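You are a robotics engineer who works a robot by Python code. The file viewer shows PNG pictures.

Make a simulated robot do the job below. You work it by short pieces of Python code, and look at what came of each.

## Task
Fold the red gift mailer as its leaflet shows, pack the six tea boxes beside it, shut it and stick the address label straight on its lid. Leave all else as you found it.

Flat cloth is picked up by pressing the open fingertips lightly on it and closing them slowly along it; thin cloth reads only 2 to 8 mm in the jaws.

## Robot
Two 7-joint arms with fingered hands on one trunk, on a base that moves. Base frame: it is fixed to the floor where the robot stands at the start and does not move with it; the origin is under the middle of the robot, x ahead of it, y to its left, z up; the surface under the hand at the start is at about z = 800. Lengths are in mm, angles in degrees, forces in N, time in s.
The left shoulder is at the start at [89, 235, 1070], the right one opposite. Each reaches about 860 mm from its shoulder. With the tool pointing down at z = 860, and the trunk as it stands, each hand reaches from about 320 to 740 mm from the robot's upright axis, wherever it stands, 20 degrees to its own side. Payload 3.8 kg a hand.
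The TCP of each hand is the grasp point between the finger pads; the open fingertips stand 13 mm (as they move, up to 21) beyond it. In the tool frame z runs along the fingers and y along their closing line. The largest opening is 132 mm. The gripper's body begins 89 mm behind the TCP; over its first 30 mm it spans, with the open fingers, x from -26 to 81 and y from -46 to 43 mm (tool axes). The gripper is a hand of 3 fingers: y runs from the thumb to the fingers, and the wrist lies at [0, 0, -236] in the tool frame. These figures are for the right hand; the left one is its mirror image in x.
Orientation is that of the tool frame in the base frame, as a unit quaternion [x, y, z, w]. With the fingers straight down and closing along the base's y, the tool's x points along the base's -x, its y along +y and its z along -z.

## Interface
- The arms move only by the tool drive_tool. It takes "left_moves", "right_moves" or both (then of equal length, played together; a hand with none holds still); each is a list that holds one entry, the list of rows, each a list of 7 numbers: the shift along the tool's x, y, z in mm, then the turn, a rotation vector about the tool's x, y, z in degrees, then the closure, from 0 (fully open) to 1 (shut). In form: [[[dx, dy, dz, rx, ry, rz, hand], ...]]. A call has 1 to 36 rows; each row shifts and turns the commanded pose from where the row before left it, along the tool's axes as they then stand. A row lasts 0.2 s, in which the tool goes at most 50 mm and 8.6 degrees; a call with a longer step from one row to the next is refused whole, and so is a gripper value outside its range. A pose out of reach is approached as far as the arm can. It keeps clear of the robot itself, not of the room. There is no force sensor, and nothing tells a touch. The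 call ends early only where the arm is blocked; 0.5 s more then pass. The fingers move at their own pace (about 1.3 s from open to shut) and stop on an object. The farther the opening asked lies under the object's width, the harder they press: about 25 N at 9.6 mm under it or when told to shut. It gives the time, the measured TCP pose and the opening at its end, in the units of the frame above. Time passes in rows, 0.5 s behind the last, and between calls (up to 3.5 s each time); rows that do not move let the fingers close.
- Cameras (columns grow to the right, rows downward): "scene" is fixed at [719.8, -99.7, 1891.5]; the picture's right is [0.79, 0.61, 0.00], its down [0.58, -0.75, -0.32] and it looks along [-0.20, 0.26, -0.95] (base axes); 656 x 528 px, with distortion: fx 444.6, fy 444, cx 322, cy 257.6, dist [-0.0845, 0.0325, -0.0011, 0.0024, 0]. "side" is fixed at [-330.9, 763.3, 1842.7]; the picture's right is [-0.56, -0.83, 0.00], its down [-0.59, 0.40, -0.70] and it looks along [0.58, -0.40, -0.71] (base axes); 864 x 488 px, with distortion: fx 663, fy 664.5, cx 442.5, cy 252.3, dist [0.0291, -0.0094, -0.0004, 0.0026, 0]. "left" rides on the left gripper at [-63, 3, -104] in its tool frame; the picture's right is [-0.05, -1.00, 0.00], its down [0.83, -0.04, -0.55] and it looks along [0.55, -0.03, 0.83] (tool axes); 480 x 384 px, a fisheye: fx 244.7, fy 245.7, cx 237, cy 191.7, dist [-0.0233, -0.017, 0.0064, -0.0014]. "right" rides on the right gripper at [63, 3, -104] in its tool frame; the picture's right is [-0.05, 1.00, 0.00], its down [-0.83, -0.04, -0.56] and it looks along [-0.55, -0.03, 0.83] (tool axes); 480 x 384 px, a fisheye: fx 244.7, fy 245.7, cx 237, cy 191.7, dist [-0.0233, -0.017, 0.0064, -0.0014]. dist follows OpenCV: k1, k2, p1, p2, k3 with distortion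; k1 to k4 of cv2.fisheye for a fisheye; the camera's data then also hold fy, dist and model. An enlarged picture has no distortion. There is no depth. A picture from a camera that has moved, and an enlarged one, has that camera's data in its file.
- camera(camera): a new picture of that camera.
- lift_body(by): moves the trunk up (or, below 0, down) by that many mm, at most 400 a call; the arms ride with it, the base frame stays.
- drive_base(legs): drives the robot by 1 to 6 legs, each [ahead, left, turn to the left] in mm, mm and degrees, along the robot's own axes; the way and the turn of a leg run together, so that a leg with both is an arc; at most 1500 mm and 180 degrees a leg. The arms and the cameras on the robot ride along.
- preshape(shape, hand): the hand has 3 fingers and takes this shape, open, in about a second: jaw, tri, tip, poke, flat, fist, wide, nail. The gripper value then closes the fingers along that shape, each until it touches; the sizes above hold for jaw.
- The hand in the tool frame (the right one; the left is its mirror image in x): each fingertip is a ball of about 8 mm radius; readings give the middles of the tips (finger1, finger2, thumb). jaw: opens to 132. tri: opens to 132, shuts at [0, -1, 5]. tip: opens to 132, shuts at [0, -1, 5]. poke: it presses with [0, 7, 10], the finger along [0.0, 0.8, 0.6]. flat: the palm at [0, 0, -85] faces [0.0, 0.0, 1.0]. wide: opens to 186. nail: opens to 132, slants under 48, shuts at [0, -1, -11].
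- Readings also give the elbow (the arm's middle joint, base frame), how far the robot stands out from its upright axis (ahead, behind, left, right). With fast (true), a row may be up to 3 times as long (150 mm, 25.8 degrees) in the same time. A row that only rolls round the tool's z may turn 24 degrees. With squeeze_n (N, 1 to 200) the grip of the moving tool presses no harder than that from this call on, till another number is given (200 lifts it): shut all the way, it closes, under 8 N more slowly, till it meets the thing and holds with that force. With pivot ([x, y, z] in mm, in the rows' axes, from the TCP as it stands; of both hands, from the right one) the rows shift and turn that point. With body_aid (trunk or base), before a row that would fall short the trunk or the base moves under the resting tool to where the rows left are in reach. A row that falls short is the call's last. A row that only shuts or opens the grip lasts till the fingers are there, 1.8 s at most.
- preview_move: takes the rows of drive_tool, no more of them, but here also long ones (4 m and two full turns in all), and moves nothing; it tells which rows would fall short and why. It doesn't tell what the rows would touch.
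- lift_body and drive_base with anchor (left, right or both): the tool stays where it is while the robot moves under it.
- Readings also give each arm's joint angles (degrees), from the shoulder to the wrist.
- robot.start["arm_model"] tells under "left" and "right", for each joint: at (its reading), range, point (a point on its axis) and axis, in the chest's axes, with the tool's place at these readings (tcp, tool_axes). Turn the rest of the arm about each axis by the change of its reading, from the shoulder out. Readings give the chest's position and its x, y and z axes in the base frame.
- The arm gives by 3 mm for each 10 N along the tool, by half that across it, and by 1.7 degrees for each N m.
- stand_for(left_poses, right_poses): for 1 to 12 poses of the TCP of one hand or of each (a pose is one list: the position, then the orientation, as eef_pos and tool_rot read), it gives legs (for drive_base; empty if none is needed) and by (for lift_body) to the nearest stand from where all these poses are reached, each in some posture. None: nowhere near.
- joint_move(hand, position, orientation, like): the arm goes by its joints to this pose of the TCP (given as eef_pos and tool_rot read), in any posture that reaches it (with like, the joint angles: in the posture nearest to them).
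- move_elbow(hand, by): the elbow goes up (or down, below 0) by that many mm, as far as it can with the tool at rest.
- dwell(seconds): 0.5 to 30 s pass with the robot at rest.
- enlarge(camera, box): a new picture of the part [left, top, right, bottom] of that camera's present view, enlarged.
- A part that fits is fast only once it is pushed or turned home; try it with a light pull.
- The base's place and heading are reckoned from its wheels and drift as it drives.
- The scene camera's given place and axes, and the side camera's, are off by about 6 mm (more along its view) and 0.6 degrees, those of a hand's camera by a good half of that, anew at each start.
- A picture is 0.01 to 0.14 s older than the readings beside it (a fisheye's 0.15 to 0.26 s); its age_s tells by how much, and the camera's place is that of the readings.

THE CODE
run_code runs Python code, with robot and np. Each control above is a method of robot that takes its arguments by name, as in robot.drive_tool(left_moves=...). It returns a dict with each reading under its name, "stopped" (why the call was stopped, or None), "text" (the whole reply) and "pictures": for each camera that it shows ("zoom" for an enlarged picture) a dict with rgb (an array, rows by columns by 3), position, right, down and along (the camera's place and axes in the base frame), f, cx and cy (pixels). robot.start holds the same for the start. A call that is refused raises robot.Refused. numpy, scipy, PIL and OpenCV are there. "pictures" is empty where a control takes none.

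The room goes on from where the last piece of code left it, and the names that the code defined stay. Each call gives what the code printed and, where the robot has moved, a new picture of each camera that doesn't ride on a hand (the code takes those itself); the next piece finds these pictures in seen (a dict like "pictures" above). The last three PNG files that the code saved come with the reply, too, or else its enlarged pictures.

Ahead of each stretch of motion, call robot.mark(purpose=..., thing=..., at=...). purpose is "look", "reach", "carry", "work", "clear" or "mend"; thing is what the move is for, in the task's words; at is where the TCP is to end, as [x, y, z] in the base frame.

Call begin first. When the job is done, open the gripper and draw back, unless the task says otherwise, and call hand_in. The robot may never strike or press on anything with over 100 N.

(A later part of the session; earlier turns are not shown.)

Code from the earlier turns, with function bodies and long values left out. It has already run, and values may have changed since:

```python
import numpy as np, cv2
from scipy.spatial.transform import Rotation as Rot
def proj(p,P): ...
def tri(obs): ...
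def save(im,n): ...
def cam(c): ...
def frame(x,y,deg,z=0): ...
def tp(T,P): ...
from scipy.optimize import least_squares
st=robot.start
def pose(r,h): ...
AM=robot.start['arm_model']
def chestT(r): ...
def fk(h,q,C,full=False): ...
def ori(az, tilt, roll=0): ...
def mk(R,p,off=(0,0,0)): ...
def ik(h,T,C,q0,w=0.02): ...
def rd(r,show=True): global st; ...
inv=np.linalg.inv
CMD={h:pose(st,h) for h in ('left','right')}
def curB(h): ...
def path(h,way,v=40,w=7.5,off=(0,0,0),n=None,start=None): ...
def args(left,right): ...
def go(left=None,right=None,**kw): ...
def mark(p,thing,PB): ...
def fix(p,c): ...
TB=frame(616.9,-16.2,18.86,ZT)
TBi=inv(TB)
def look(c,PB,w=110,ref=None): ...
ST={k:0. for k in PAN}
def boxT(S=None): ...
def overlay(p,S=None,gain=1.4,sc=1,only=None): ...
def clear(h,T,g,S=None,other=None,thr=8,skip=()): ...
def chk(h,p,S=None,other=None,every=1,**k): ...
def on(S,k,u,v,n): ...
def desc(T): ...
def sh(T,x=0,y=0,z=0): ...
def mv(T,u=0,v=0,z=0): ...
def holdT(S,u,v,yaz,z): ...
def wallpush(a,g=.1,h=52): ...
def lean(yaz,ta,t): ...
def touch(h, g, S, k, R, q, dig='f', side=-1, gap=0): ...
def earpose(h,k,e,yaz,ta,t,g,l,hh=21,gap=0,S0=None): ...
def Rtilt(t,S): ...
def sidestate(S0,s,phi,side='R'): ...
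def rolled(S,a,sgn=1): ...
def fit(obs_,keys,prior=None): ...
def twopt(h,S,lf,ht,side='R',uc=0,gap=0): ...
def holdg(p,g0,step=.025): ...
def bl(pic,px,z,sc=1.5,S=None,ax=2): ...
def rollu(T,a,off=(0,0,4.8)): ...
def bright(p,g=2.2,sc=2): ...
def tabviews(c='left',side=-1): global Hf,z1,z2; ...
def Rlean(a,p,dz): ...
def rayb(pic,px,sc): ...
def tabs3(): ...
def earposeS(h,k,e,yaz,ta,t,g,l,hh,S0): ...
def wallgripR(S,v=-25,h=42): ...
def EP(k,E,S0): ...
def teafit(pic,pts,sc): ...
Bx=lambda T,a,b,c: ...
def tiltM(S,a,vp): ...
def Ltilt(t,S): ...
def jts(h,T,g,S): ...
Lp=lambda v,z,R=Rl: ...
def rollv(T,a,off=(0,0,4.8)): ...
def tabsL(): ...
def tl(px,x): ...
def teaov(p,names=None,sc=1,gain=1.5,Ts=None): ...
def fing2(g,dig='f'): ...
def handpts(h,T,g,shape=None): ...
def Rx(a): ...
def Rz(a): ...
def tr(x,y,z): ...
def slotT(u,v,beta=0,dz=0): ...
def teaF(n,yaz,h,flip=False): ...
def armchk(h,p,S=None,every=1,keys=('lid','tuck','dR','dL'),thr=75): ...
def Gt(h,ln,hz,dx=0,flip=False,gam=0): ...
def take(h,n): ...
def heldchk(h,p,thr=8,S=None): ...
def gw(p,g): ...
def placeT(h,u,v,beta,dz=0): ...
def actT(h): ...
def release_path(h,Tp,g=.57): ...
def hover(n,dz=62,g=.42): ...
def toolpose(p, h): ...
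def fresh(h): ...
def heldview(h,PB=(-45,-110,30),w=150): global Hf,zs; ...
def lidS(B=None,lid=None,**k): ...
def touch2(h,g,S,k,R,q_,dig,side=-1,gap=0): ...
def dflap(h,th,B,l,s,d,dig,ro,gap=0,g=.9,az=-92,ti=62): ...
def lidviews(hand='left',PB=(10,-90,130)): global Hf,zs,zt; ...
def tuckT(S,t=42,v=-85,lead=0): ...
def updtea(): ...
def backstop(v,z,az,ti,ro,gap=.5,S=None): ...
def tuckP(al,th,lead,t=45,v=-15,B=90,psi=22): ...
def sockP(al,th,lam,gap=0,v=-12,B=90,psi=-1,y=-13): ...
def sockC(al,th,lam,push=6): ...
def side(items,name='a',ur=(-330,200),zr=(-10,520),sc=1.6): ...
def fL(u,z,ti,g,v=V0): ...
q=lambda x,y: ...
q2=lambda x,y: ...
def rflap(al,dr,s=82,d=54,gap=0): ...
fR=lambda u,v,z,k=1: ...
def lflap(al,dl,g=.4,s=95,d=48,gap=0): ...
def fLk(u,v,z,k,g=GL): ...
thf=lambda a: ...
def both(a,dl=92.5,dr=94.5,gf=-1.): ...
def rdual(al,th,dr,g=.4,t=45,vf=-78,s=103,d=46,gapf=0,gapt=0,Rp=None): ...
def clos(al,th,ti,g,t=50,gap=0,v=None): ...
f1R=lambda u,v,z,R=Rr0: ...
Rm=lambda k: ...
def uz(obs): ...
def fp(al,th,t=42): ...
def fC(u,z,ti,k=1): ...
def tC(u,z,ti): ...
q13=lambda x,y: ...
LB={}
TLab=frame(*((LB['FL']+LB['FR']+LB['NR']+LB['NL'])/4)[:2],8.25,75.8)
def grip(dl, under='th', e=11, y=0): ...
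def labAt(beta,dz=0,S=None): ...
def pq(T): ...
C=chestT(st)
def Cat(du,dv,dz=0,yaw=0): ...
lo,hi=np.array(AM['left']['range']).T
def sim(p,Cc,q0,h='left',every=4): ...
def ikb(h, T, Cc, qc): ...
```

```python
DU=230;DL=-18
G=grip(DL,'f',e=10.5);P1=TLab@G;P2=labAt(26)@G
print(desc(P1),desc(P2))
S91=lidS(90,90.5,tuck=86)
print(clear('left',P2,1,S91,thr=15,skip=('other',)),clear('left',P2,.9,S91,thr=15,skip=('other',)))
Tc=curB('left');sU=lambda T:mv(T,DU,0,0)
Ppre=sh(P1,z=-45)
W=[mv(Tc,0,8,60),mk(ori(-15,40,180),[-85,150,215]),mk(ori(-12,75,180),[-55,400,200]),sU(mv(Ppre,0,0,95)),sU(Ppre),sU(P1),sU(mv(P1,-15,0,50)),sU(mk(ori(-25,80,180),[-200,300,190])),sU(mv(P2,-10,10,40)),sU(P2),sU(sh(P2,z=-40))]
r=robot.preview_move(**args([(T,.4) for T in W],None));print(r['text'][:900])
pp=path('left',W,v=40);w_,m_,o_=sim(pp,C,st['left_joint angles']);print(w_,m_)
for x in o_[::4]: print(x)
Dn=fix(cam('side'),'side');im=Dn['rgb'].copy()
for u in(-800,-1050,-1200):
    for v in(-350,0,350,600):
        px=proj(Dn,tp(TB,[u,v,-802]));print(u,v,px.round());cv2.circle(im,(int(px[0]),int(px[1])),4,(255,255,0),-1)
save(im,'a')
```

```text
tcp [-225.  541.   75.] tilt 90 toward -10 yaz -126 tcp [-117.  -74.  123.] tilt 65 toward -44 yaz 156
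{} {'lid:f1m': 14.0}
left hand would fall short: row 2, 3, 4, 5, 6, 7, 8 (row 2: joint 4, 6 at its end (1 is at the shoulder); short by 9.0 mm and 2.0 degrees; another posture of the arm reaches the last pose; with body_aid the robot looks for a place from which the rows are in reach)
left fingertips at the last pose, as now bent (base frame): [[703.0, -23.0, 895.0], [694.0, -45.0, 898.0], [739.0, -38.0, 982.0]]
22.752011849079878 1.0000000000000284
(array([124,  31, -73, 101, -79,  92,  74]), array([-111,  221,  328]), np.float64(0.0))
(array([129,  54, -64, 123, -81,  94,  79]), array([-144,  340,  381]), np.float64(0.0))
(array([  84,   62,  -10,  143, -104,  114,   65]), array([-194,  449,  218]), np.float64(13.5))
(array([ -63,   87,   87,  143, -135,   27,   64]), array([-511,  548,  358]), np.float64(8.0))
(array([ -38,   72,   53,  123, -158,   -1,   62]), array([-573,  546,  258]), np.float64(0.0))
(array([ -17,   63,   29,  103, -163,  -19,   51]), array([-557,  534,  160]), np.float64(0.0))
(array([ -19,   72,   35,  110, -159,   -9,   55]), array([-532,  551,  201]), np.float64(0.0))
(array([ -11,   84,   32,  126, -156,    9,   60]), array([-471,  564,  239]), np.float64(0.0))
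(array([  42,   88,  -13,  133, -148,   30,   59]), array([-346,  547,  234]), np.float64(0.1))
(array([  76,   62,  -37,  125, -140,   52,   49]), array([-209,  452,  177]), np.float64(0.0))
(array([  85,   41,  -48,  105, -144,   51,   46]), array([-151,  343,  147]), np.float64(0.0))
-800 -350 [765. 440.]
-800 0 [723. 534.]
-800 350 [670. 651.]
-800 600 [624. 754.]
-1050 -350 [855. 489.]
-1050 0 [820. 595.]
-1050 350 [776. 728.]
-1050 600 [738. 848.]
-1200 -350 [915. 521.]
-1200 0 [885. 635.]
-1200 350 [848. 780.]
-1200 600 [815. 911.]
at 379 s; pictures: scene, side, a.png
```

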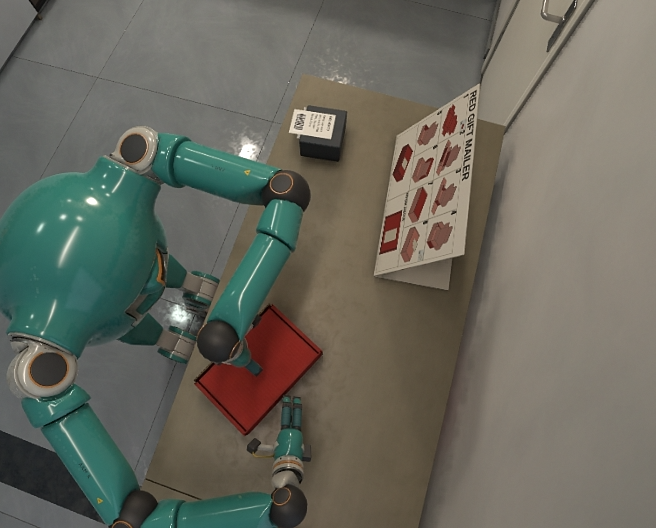

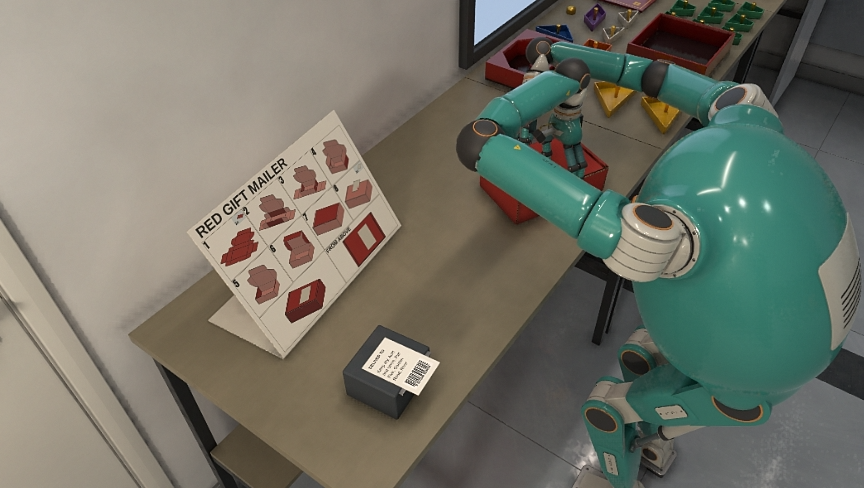

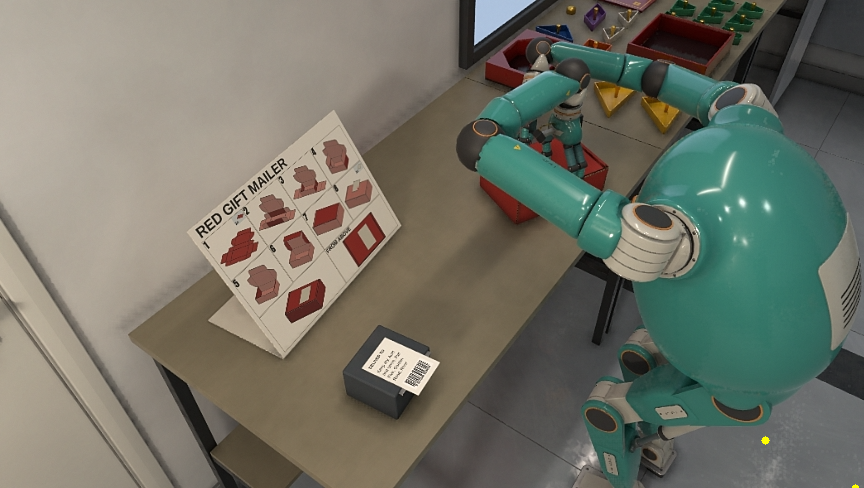

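```python
def plan(DU,DL,pit=0):
    G=grip(DL,'f',e=10.5);P1=TLab@mk(Rot.from_euler('y',pit,degrees=True).as_matrix(),[-46,0,0],[-46,0,0])@G;P2=labAt(26)@G;sU=lambda T:mv(T,DU,0,0);Ppre=sh(P1,z=-42);az=8.25+DL
    W=[mv(Tc,0,8,55),mk(ori(-22,42,180),[-40,20,180]),sU(mk(ori(-20,68,180),[-190,150,150])),sU(mk(ori(az,84,180),[-195,310,130])),sU(mk(ori(az,90-pit,180),[-258,445,100])),sU(Ppre),sU(P1),sU(mv(P1,-10,-5,45)),sU(mk(ori(az-8,84,180),[-190,300,160])),sU(mv(P2,-10,15,45)),sU(P2),sU(sh(P2,z=-40))]
    return W
for DU,DL,pit in((230,-18,0),(270,-18,0),(270,-10,0),(230,-18,10),(300,-18,0)):
    W=plan(DU,DL,pit);r=robot.preview_move(**args([(T,.8) for T in W],None));print(DU,DL,pit,r['text'].split('\n')[0][:260])
    pp=path('left',W,v=40);w_,m_,o_=sim(pp,C,st['left_joint angles']);print('  ',round(w_,1),round(m_),[x[0].tolist() for x in o_[12:36:5]])
```

```text
230 -18 0 every row is in reach
   0.6 1 [[55, 76, -29, 140, -163, 59, 68], [6, 50, 19, 130, -158, 24, 32], [-16, 65, 25, 101, -153, -21, 41], [-7, 68, 28, 120, -151, 5, 42], [28, 65, 1, 134, -157, 38, 45]]
270 -18 0 every row is in reach
   0.5 1 [[83, 82, -59, 132, -163, 52, 80], [16, 51, 13, 125, -159, 27, 32], [-8, 67, 20, 99, -152, -17, 40], [2, 71, 21, 113, -151, 5, 43], [35, 65, -4, 126, -155, 36, 43]]
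270 -10 0 every row is in reach
   3.1 1 [[86, 82, -62, 132, -163, 53, 82], [34, 8, 32, 129, -149, 54, -18], [20, 24, 49, 108, -101, 42, -47], [31, 24, 41, 121, -127, 52, -21], [44, 12, 20, 130, -155, 67, -9]]
230 -18 10 every row is in reach
   0.6 1 [[54, 75, -28, 140, -163, 59, 67], [7, 52, 21, 132, -150, 30, 27], [-30, 77, 31, 104, -135, -18, 38], [-12, 73, 31, 120, -139, 8, 38], [28, 61, 2, 134, -156, 40, 40]]
300 -18 0 every row is in reach
   0.4 1 [[98, 79, -72, 125, -156, 50, 80], [27, 52, 6, 120, -161, 33, 34], [0, 66, 17, 101, -153, -10, 39], [6, 74, 17, 105, -151, -1, 45], [35, 67, -4, 120, -155, 29, 44]]
at 379 s; pictures: scene, side
```

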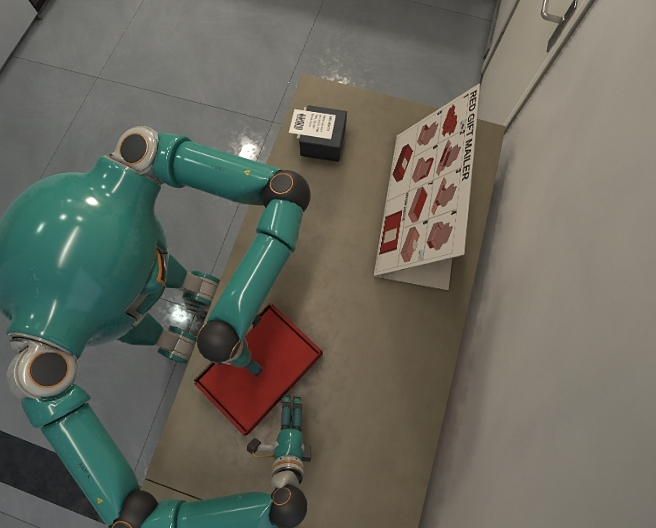

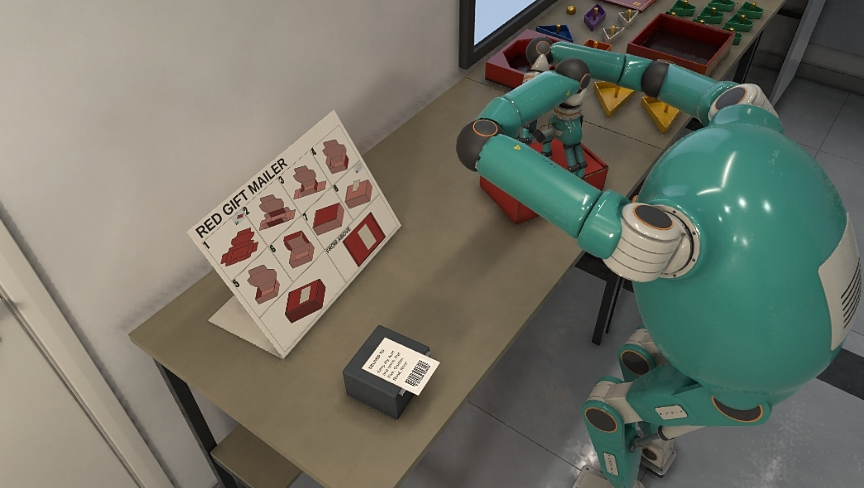

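```python
DU=270;W=plan(DU,-18)
pL=path('left',[(W[0],.4),(W[1],.75)],v=30,w=6)
Tr=curB('right');Rs=Rot.from_euler('z',-25,degrees=True).as_matrix()@Tr[:3,:3]
pR=path('right',[(Bx(Tr,12,-5,25),.9),(mk(Rs,[50,-200,160]),1.)],v=30,n=len(pL));print(len(pL),len(pR))
chk('left',pL,S91,thr=10,other=pR);chk('right',pR,S91,thr=10,other=pL)
r=robot.preview_move(**args(pL,pR));print(r['text'][:30])
mark('clear','shut mailer',pL[-1][0]);r=go(pL,pR)
zs=look('side',on(ST,'floor',0,0,50),170);save(overlay(zs,S91,gain=1.6,sc=1.3,only=['F','lid']),'a')
zt=look('scene',on(ST,'floor',0,0,80),170);save(overlay(zt,S91,gain=1.6,sc=1.5,only=['F','lid']),'b')
Hr=fix(cam('right'),'right');save(overlay(Hr,S91,sc=2,only=['lid','F']),'c')
```

```text
11 11
0 {'B:f1tip': 5.5, 'B:f1d': 6.5, 'lid:f1d': 9.0}
every row is in reach
left fin
t 382.1
left tcp [-40.4  21.6 178.7] err [-0.4  1.6 -1.3] rot [ 0.1  0.1 -0.3] w 33.6 
   tips [[-48.2, 38.8, 160.0], [-58.0, 16.1, 159.1], [-21.3, 13.6, 192.6]] tool [[-12.9, 22.7, 4.8], [11.8, 23.7, 5.1], [0.2, -24.7, 3.5]] 
   q [ 122.   60.  -70.  134. -115.   82.   83.] elbow [-151.  380.  351.]
right tcp [  48.  -199.6  159.2] err [-2.   0.4 -0.8] rot [-0.1  0.1  0. ] w 0.1 
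   tips [[37.2, -193.0, 161.5], [60.8, -197.8, 155.7], [47.8, -200.1, 157.4]] tool [[12.2, 3.0, 2.9], [-12.5, 2.2, 4.1], [-0.2, -1.6, 0.9]] 
   q [ 80.  71. -28.  86. 118. -83. -40.] elbow [-223. -482.  224.]
at 382 s; pictures: scene, side, a.png, b.png, c.png
```

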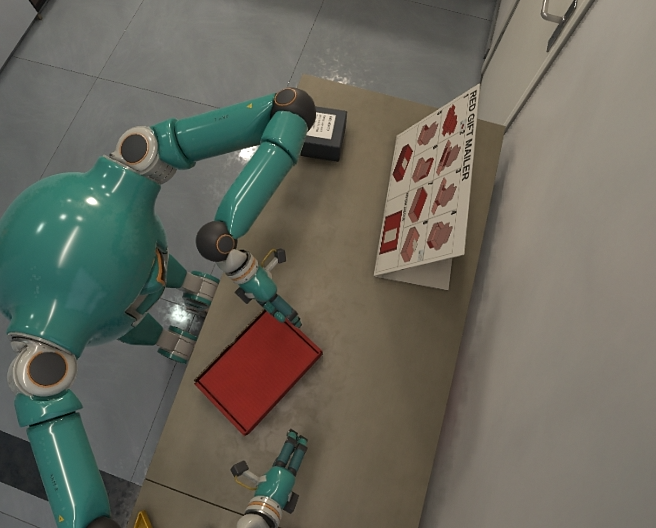

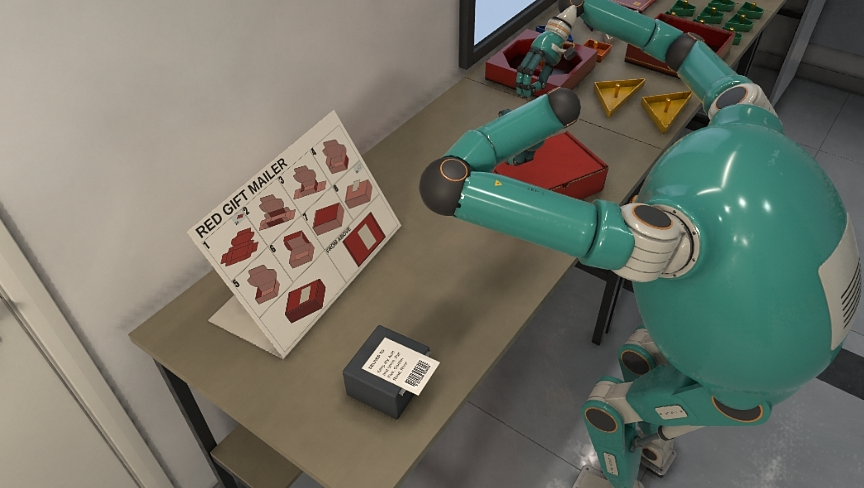

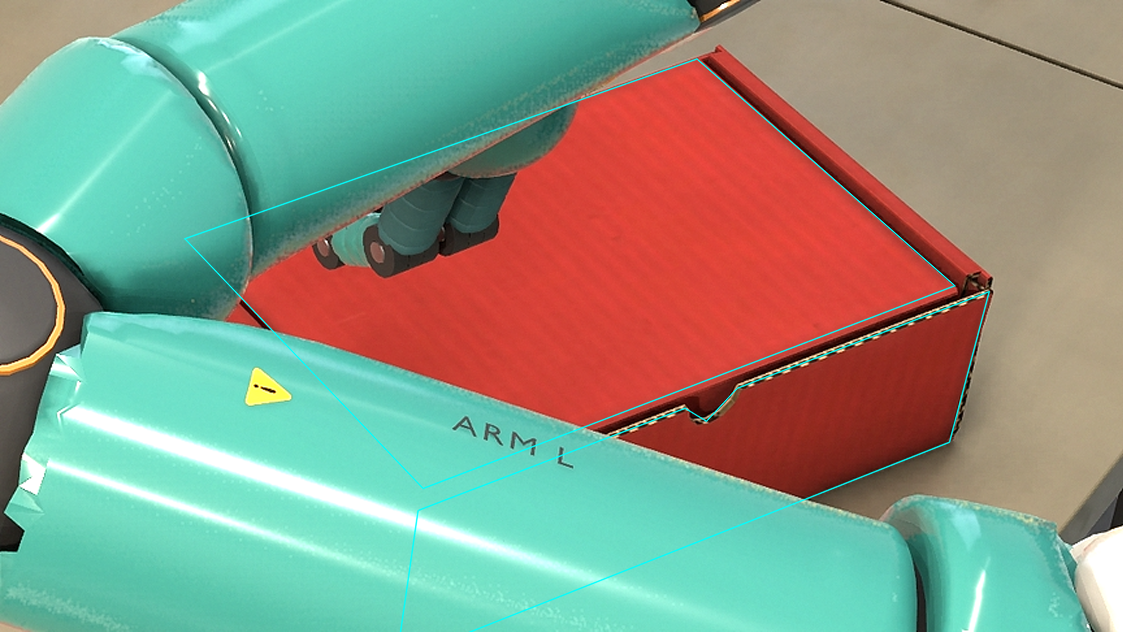

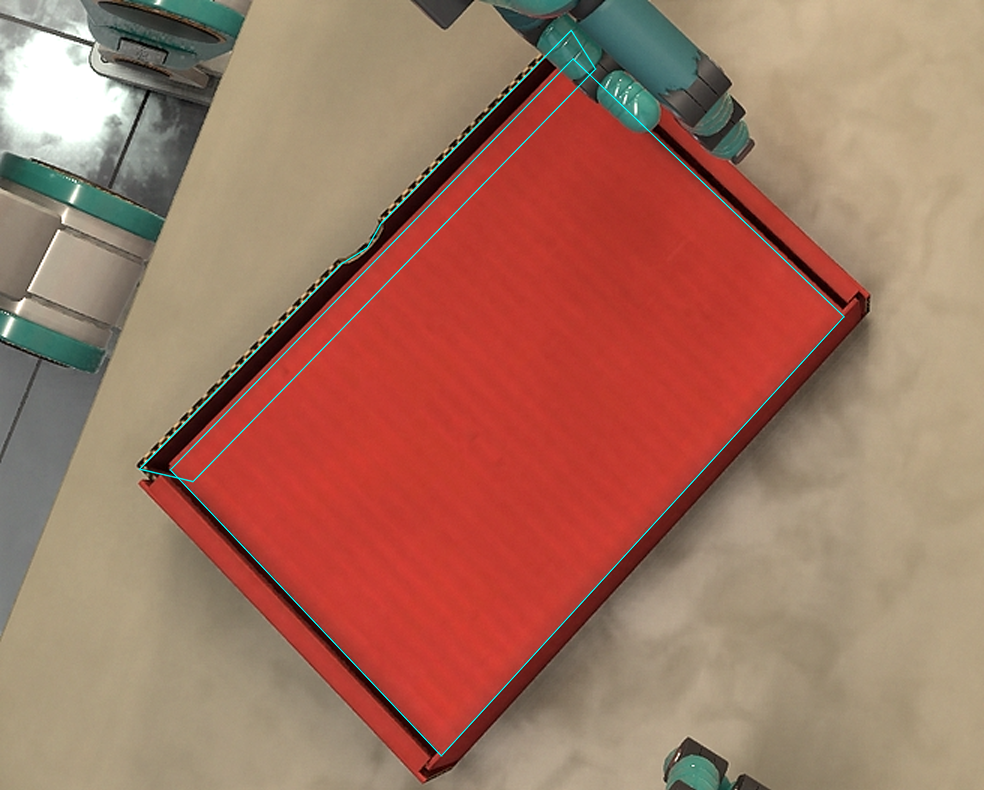

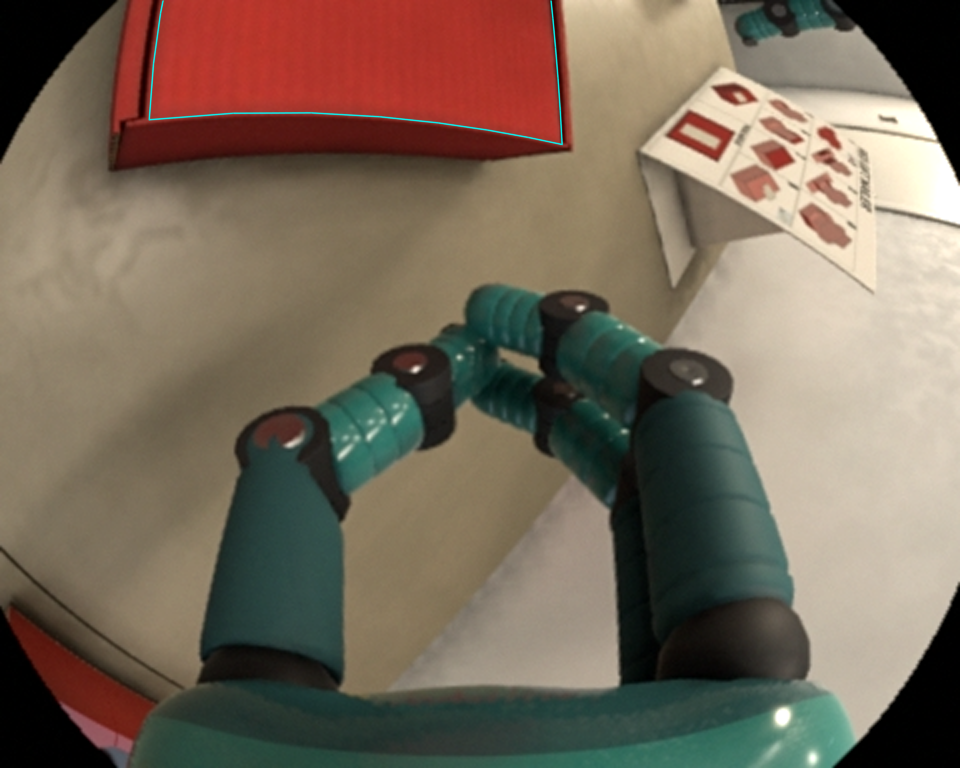

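```python
mark('reach','address label',mv(curB('left'),-270,0,0))
before={h:TBi@pose(st,h) for h in('left','right')};Cb=chestT(st)
r=rd(robot.drive_base(legs=[[-270,0,0]]));print(r['text'][:900])
Dm=chestT(st)@inv(Cb);print((TBi@Dm@TB).round(3))
for h in('left','right'):
    print(h,(TBi@pose(st,h))[:3,3]-before[h][:3,3])
```

```text
clock: 384.3
left_eef_pos: [309.9, -102.7, 982.0]
left_tool_rot: [-0.64, 0.68, -0.261, 0.245]
left_width: 32.9
left_shape: jaw
left_fingertips: [[-11.7, 23.5, 5.3], [12.2, 24.8, 4.4], [-0.8, -26.0, 4.2]]
left_joint angles: [122.0, 59.6, -69.7, 133.8, -114.6, 82.5, 82.9]
left_elbow: [88.8, 199.0, 1154.8]
right_eef_pos: [464.3, -283.6, 963.6]
right_tool_rot: [-0.018, 0.917, 0.384, -0.104]
right_width: 0.1
right_shape: jaw
right_fingertips: [[11.7, 1.8, 3.2], [-12.5, 2.2, 4.1], [-0.2, -1.6, 0.9]]
right_joint angles: [79.8, 70.5, -28.5, 85.7, 118.4, -83.1, -40.1]
right_elbow: [300.2, -636.0, 1024.2]
trunk travel left (down, up): [-369.0, 112.0]
robot x, y, heading: [-133.4, -279.2, 18.9]
stands out: [611.0, 280.0, 440.0, 555.0]
chest position: [-95.6, -264.5, 1068.3]
chest axes: [[0.8409, 0.2864, -0.4592], [-0.3224, 0.9466, 0.0], [0.4347, 0.1481, 0.8883]]
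[[   1.     0.    -0.  -277.7]
 [  -0.     1.    -0.    -3.6]
 [   0.     0.     1.    -0.6]
 [   0.     0.     0.     1. ]]
left [-278.1   -4.2    0.9]
right [-278.9   -4.1    2. ]
at 384 s; pictures: scene, side
```

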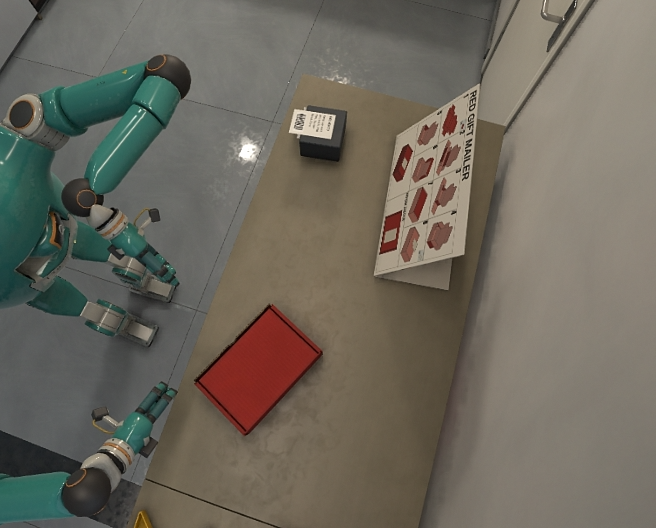

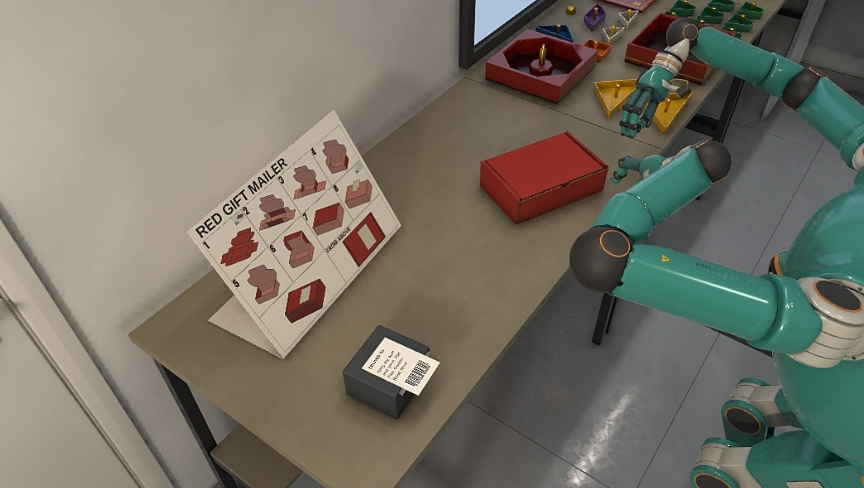

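```python
Dm[2,3]=0
for h in CMD: CMD[h]=Dm@CMD[h]
ST.update(lid=91,tuck=86)
zs=look('side',on(ST,'floor',0,0,50),150);save(cv2.resize(np.clip(zs['rgb']*1.5,0,255).astype(np.uint8),None,fx=1.3,fy=1.3,interpolation=cv2.INTER_CUBIC),'a')
def tipov(c,h,w,sc):
    T=pose(st,h);P=tp(T,st[h+'_fingertips']);z=look(c,tp(TBi,P.mean(0)),w);im=cv2.resize(z['rgb'],None,fx=sc,fy=sc,interpolation=cv2.INTER_CUBIC)
    for p in P:
        uv=(proj(z,p)+.5)*sc-.5;rad=8*z['f']/((p-z['position'])@z['along'])*sc;cv2.circle(im,(int(uv[0]),int(uv[1])),int(rad),(255,255,0),1,cv2.LINE_AA)
    return im
ims=[tipov('scene','left',50,.75),tipov('scene','right',50,.75)];ims2=[tipov('side','left',60,.57),tipov('side','right',60,.57)]
a=np.hstack(ims);b=np.hstack(ims2);w=min(a.shape[1],b.shape[1]);save(np.vstack([a[:,:w],b[:,:w]]),'b')
Hr=fix(cam('right'),'right');Hl=fix(cam('left'),'left');save(np.hstack([overlay(Hl,ST,sc=1.6,only=['lid','F','SL']),overlay(Hr,ST,sc=1.6,only=['lid','F','SR'])]),'c')
```

```text
at 384 s; pictures: a.png, b.png, c.png
```

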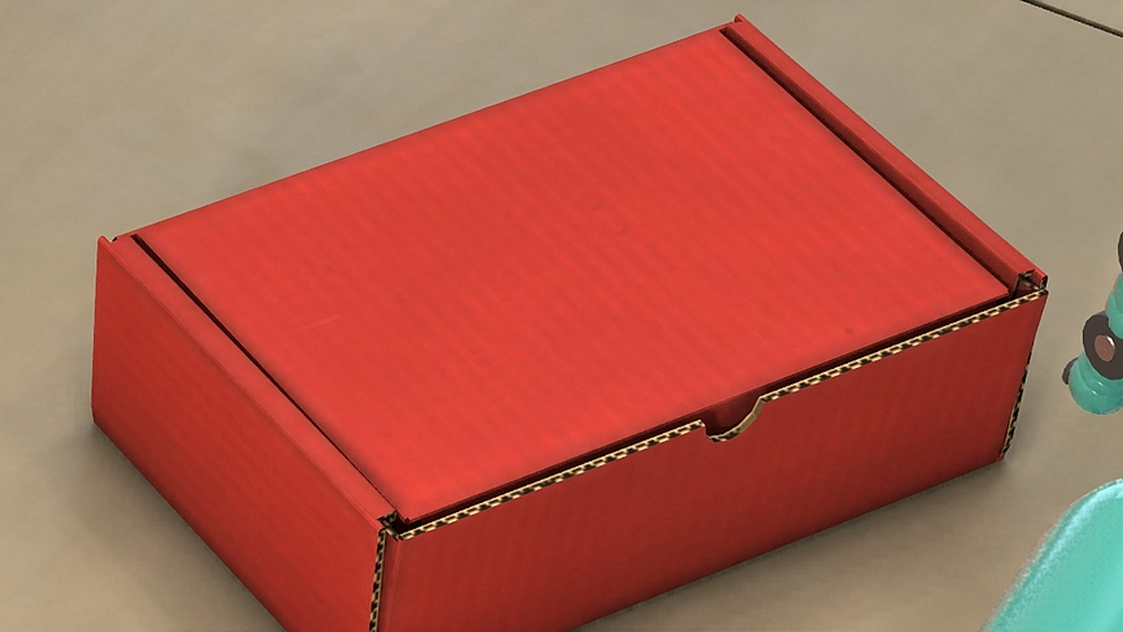

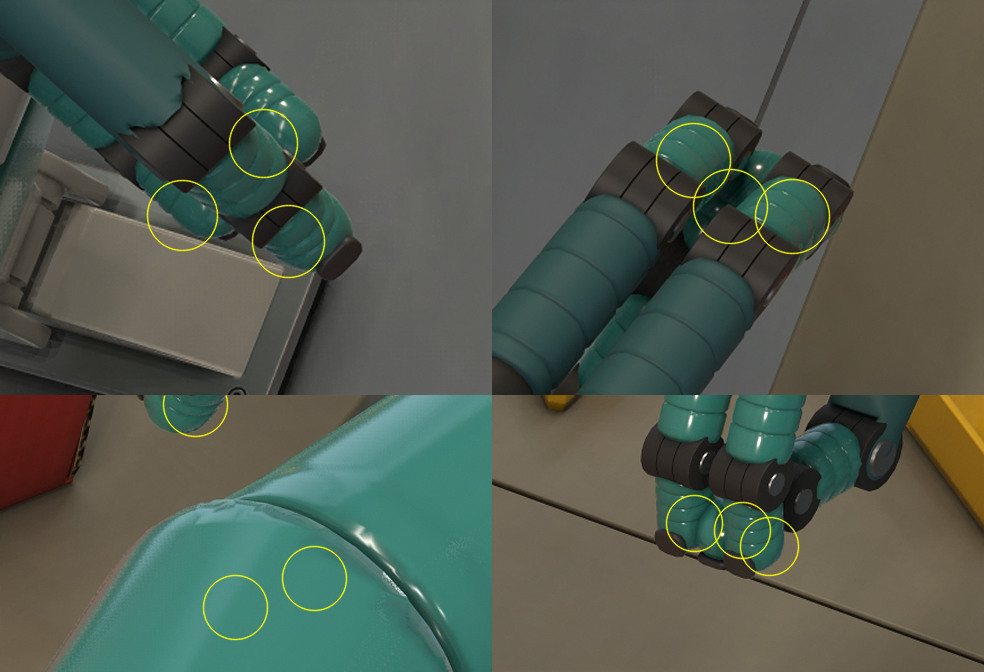

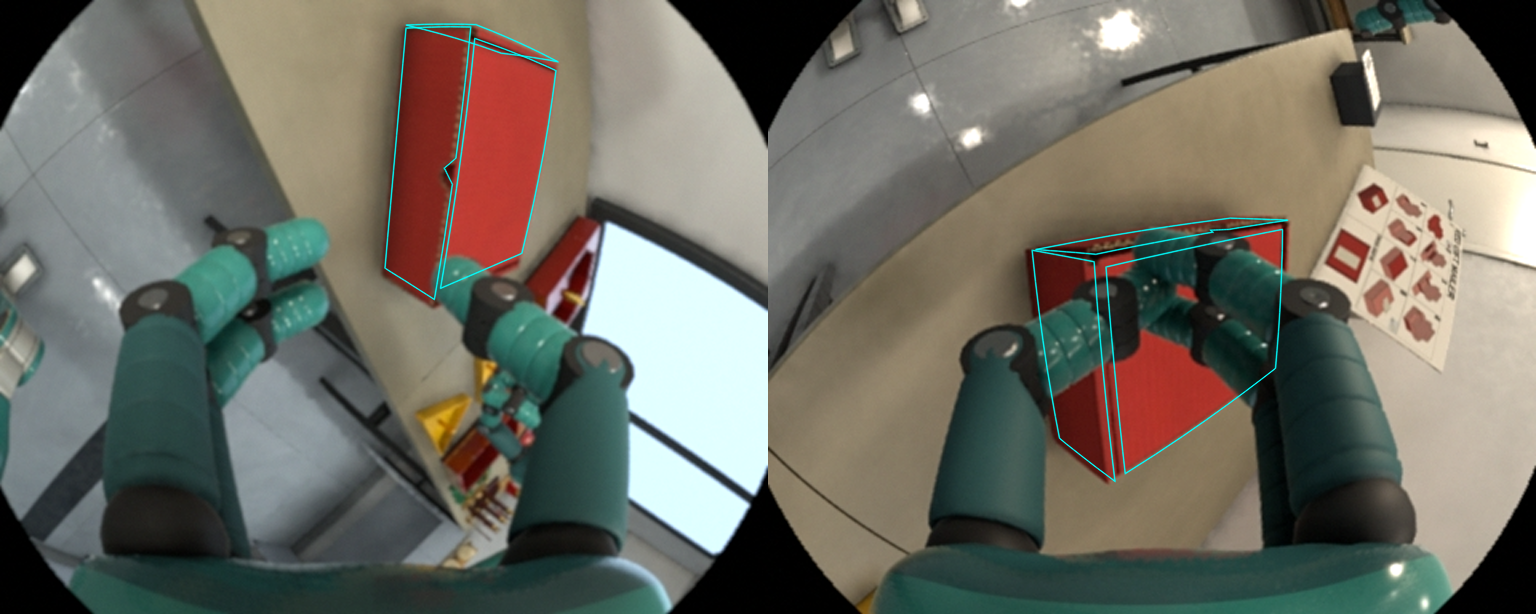

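```python
DL=-18;az=8.25+DL;G=grip(DL,'f',e=10.5);P1=TLab@G;Ppre=sh(P1,z=-42)
Wy=[mk(ori(-20,66,180),[-215,150,155]),mk(ori(az,84,180),[-205,310,130]),mk(ori(az,90,180),[-262,445,98]),Ppre]
pL=path('left',[(T,.75) for T in Wy],v=42,w=7);print(len(pL))
chk('left',pL,ST,thr=30)
C=chestT(st);w_,m_,o_=sim(pL,C,st['left_joint angles']);print(w_,m_);[print(x[0],x[1]) for x in o_[::3]]
r=robot.preview_move(**args(pL,None));print(r['text'][:200])
```

```text
16
13 {'table:f1m': 29.5, 'table:f1p': 25.5, 'table:f2m': 29.5, 'table:f2p': 25.5}
14 {'table:f1m': 22.2, 'table:f1p': 18.3, 'table:f2m': 22.2, 'table:f2p': 18.3}
15 {'table:f1m': 19.3, 'table:f1p': 15.3, 'table:f2m': 19.3, 'table:f2p': 15.3, 'table:wrist': 29.5}
0.49393095112819846 1.0000000000000284
[ 120   62  -70  135 -119   80   82] [-435  390  345]
[ 103   80  -72  135 -147   58   80] [-503  479  306]
[  37   60   -6  133 -163   52   47] [-622  496   90]
[  16   52   12  125 -160   27   35] [-721  492   54]
[  -3   60   21  113 -155   -1   37] [-794  522  113]
[  -6   68   19   95 -154  -19   43] [-784  542  156]
every row is in reach
left fingertips at the last pose, as now bent (base frame): [[193.0, 431.0, 854.0], [197.0, 408.0, 853.0], [194.0, 419.0, 904.0]]
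at 384 s; pictures: scene, side
```

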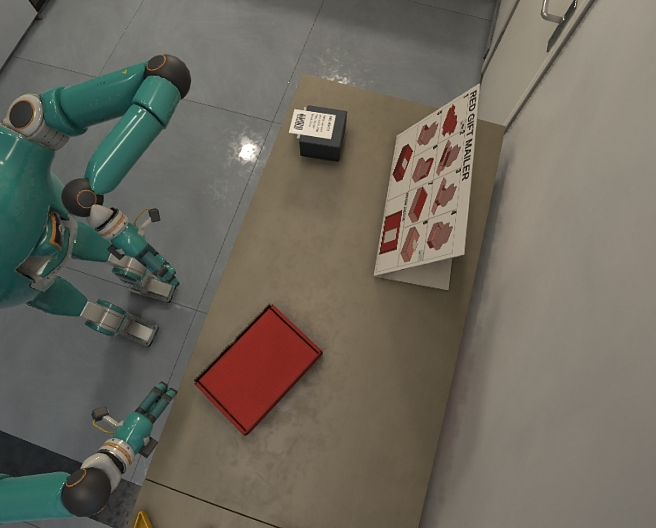

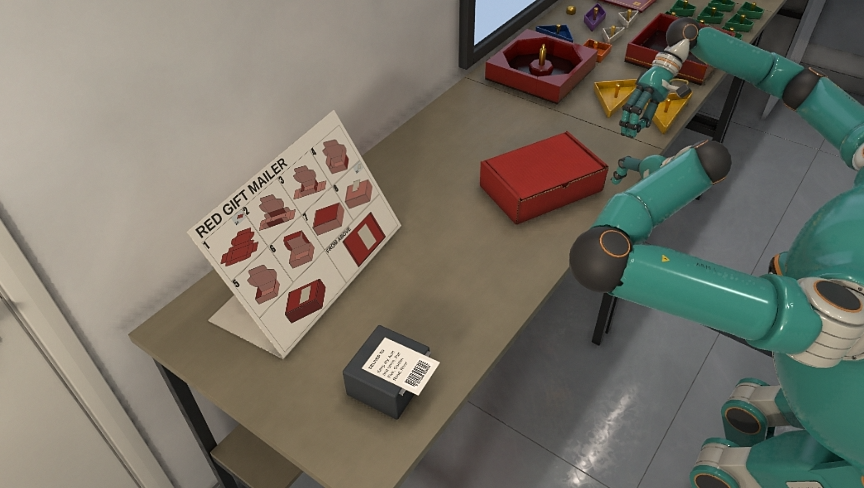

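```python
mark('reach','address label',Ppre);r=go(pL)
def labov(p,T,sc=1,gain=1.2,im=None,col=(0,255,255)):
    if im is None:
        im=np.clip(p['rgb']*gain,0,255).astype(np.uint8)
        if sc!=1: im=cv2.resize(im,None,fx=sc,fy=sc,interpolation=cv2.INTER_CUBIC)
    P=tp(T,np.array([[56.9,37.9,0],[56.9,-37.9,0],[-56.9,-37.9,0],[-56.9,37.9,0]]));Q=np.concatenate([np.linspace(a,b,8) for a,b in zip(P,np.roll(P,-1,0))])
    uv=((proj(p,tp(TB,Q))+.5)*sc-.5)*8;cv2.polylines(im,[uv.astype(np.int32)],True,col,1,cv2.LINE_AA,3);return im
def tipdraw(im,z,h,sc):
    for p in tp(pose(st,h),st[h+'_fingertips']):
        uv=(proj(z,p)+.5)*sc-.5;rad=8*z['f']/np.linalg.norm(p-z['position'])*sc;cv2.circle(im,(int(uv[0]),int(uv[1])),int(rad),(255,255,0),1,cv2.LINE_AA)
    return im
zb=look('side',(-240,545,76),110);save(tipdraw(labov(zb,TLab,1.3),zb,'left',1.3),'a')
zc=look('scene',(-240,545,76),70);save(tipdraw(labov(zc,TLab,1.5),zc,'left',1.5),'b')
Hl=fix(cam('left'),'left');save(tipdraw(labov(Hl,TLab,2),Hl,'left',2),'c')
```

```text
t 388.6
left tcp [-262.   551.4   76. ] err [4.6 2.9 0.7] rot [-0.1  0.1 -0.3] w 33.0 
   tips [[-254.8, 562.0, 52.5], [-259.9, 538.6, 51.2], [-257.7, 551.5, 102.0]] tool [[-11.7, 23.5, 5.3], [12.2, 24.8, 4.4], [-0.8, -26.0, 4.2]] 
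   q [ -10.   77.   14.   94. -130.  -25.   27.] elbow [-766.  555.  195.]
right tcp [-230.9 -203.8  161. ] err [-2.7 -0.1  0.7] rot [-0.1  0.1  0.1] w 0.1 
   tips [[-241.5, -197.9, 162.2], [-218.1, -202.0, 157.5], [-231.1, -204.2, 159.2]] tool [[11.7, 1.8, 3.2], [-12.5, 2.2, 4.1], [-0.2, -1.6, 0.9]] 
   q [ 80.  71. -28.  86. 118. -83. -40.] elbow [-498. -485.  221.]
at 389 s; pictures: scene, side, a.png, b.png, c.png
```

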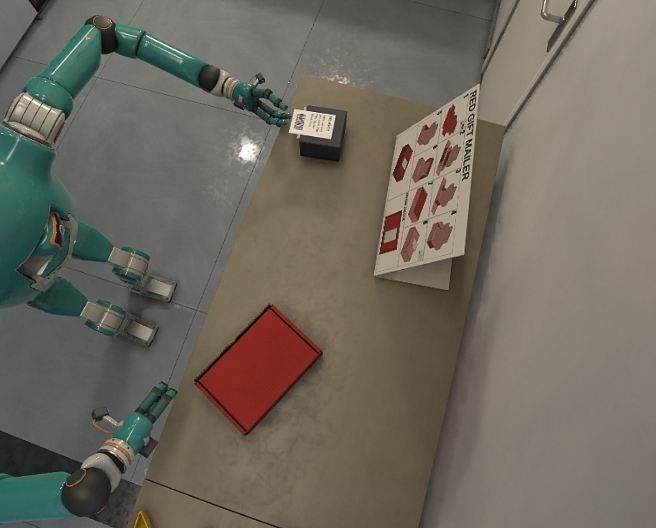

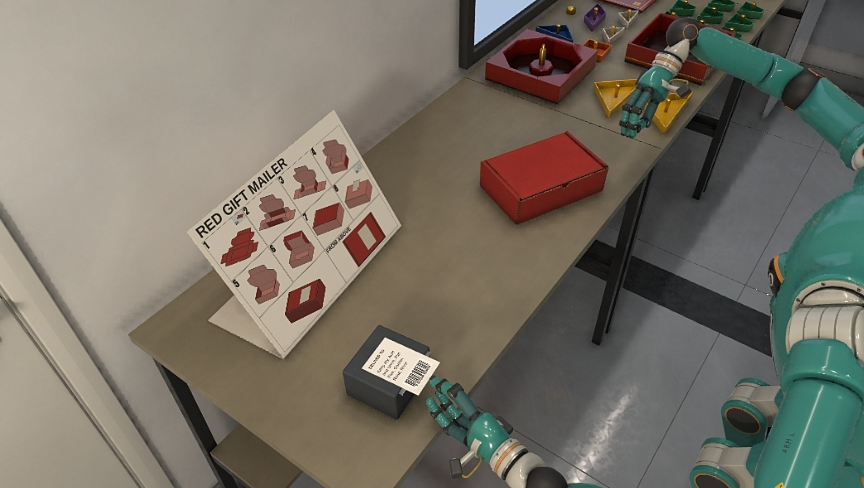

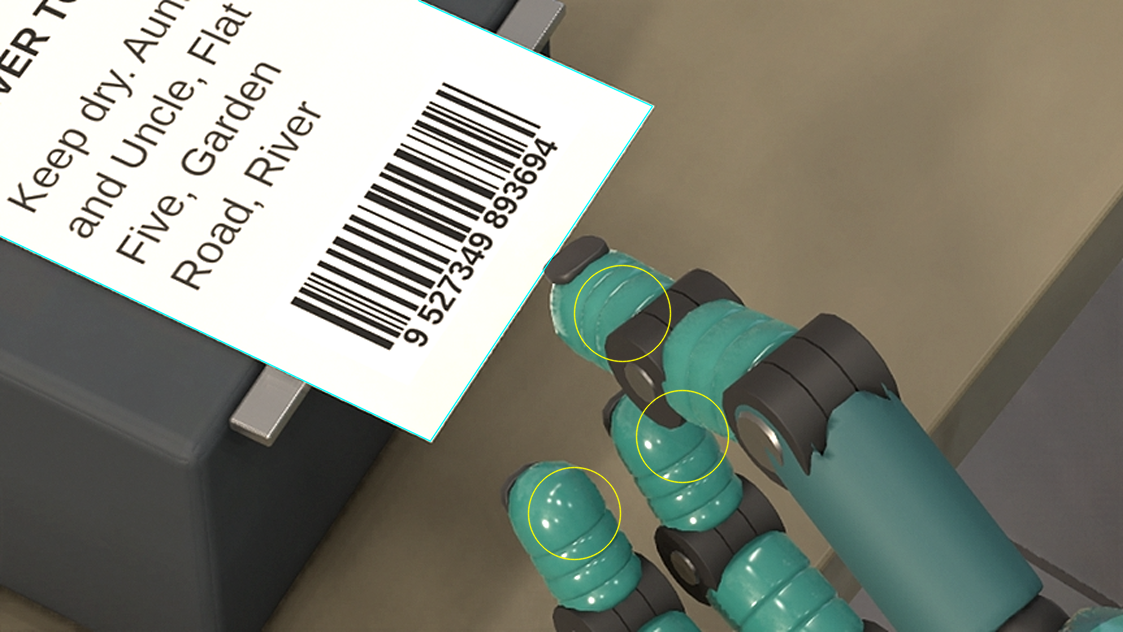

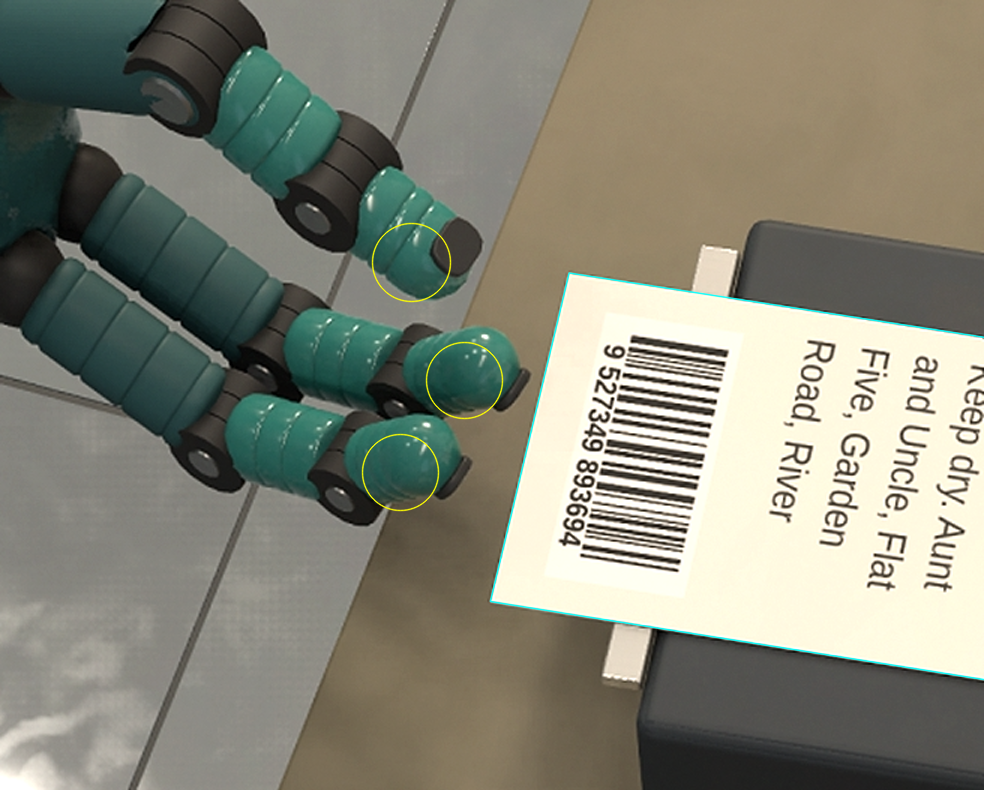

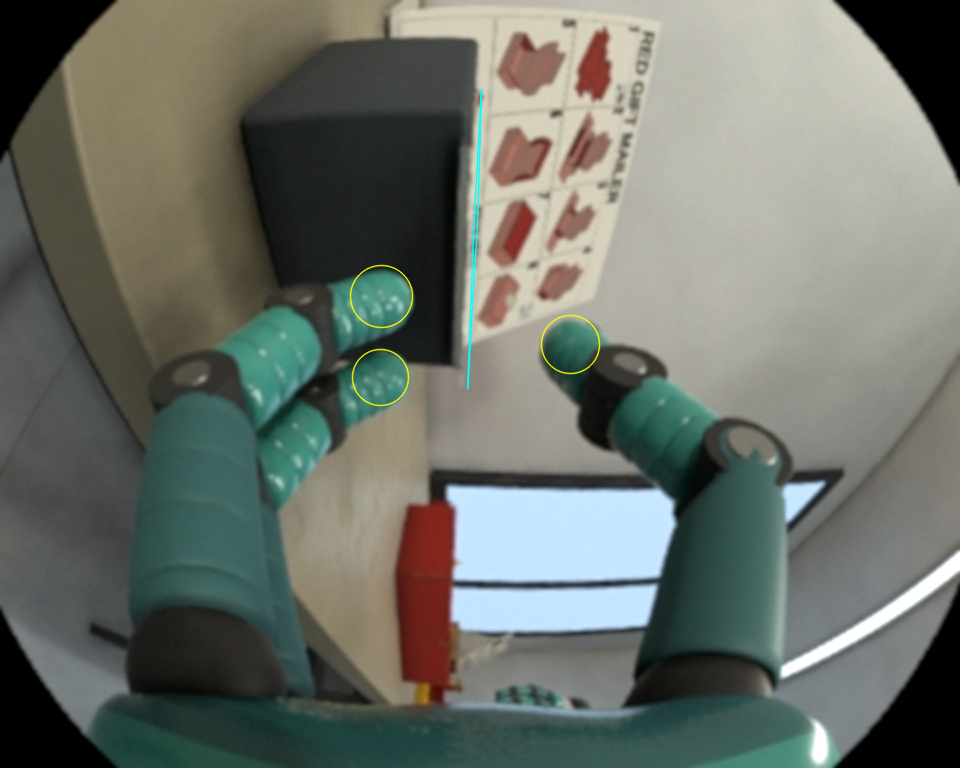

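```python
def tri2(pa,a,pb,b): return tp(TBi,tri([(pa,)+tuple(a),(pb,)+tuple(b)])[0])
rd_=tp(TBi@pose(st,'left'),st['left_fingertips'])
re_=np.array([tri2(zb,q13(*a),zc,q(*b)) for a,b in(((555,507),(482,365)),((660,437),(420,455)),((598,305),(428,260)))])
print((re_-rd_).round(1));offL=(re_-rd_).mean(0);offL[2]=0
err=(TBi@pose(st,'left'))[:3,3]-curB('left')[:3,3];print(offL,err)
G=grip(DL,'f',e=10);P1=TLab@G;Pc=mv(P1,*(-offL-err*[.8,.8,0]))
pL=path('left',[(Pc,.84)],v=14);print(len(pL),desc(Pc))
mark('reach','address label',Pc);r=go(pL)
zb=look('side',(-215,545,76),110);save(tipdraw(labov(zb,TLab,1.3),zb,'left',1.3),'a')
zc=look('scene',(-215,545,76),70);save(tipdraw(labov(zc,TLab,1.5),zc,'left',1.5),'b')
Hl=fix(cam('left'),'left');save(tipdraw(labov(Hl,TLab,2),Hl,'left',2),'c')
print(tp(inv(TLab),tp(TBi@pose(st,'left'),st['left_fingertips'])+offL)+[56.9,0,0])
```

```text
[[2.6 2.5 2.8]
 [2.5 3.6 2. ]
 [3.4 1.3 0.8]]
[2.8 2.5 0. ] [4.6 2.9 0.7]
4 tcp [-232.  537.   75.] tilt 90 toward -10 yaz -126
t 389.9
left tcp [-230.1  538.6   75.9] err [2.  2.1 0.6] rot [-0.1  0.3 -0.2] w 22.9 
   tips [[-223.4, 549.7, 57.7], [-227.2, 526.7, 57.7], [-226.3, 538.6, 94.5]] tool [[-12.1, 18.2, 4.8], [11.2, 18.2, 5.0], [-0.6, -18.6, 3.7]] 
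   q [  -0.   77.    8.   93. -129.  -21.   25.] elbow [-741.  556.  181.]
right tcp [-230.8 -203.6  161. ] err [-2.6  0.1  0.7] rot [-0.1  0.1  0.1] w 0.1 
   tips [[-241.5, -197.7, 162.2], [-218.1, -201.8, 157.5], [-231.0, -204.0, 159.2]] tool [[11.7, 1.8, 3.2], [-12.5, 2.2, 4.1], [-0.2, -1.6, 0.9]] 
   q [ 80.  71. -28.  86. 118. -83. -40.] elbow [-498. -485.  221.]
[[ 12.2  11.4 -18.1]
 [  5.2 -10.8 -18.1]
 [  7.8   0.9  18.7]]
at 390 s; pictures: scene, side, a.png, b.png, c.png
```

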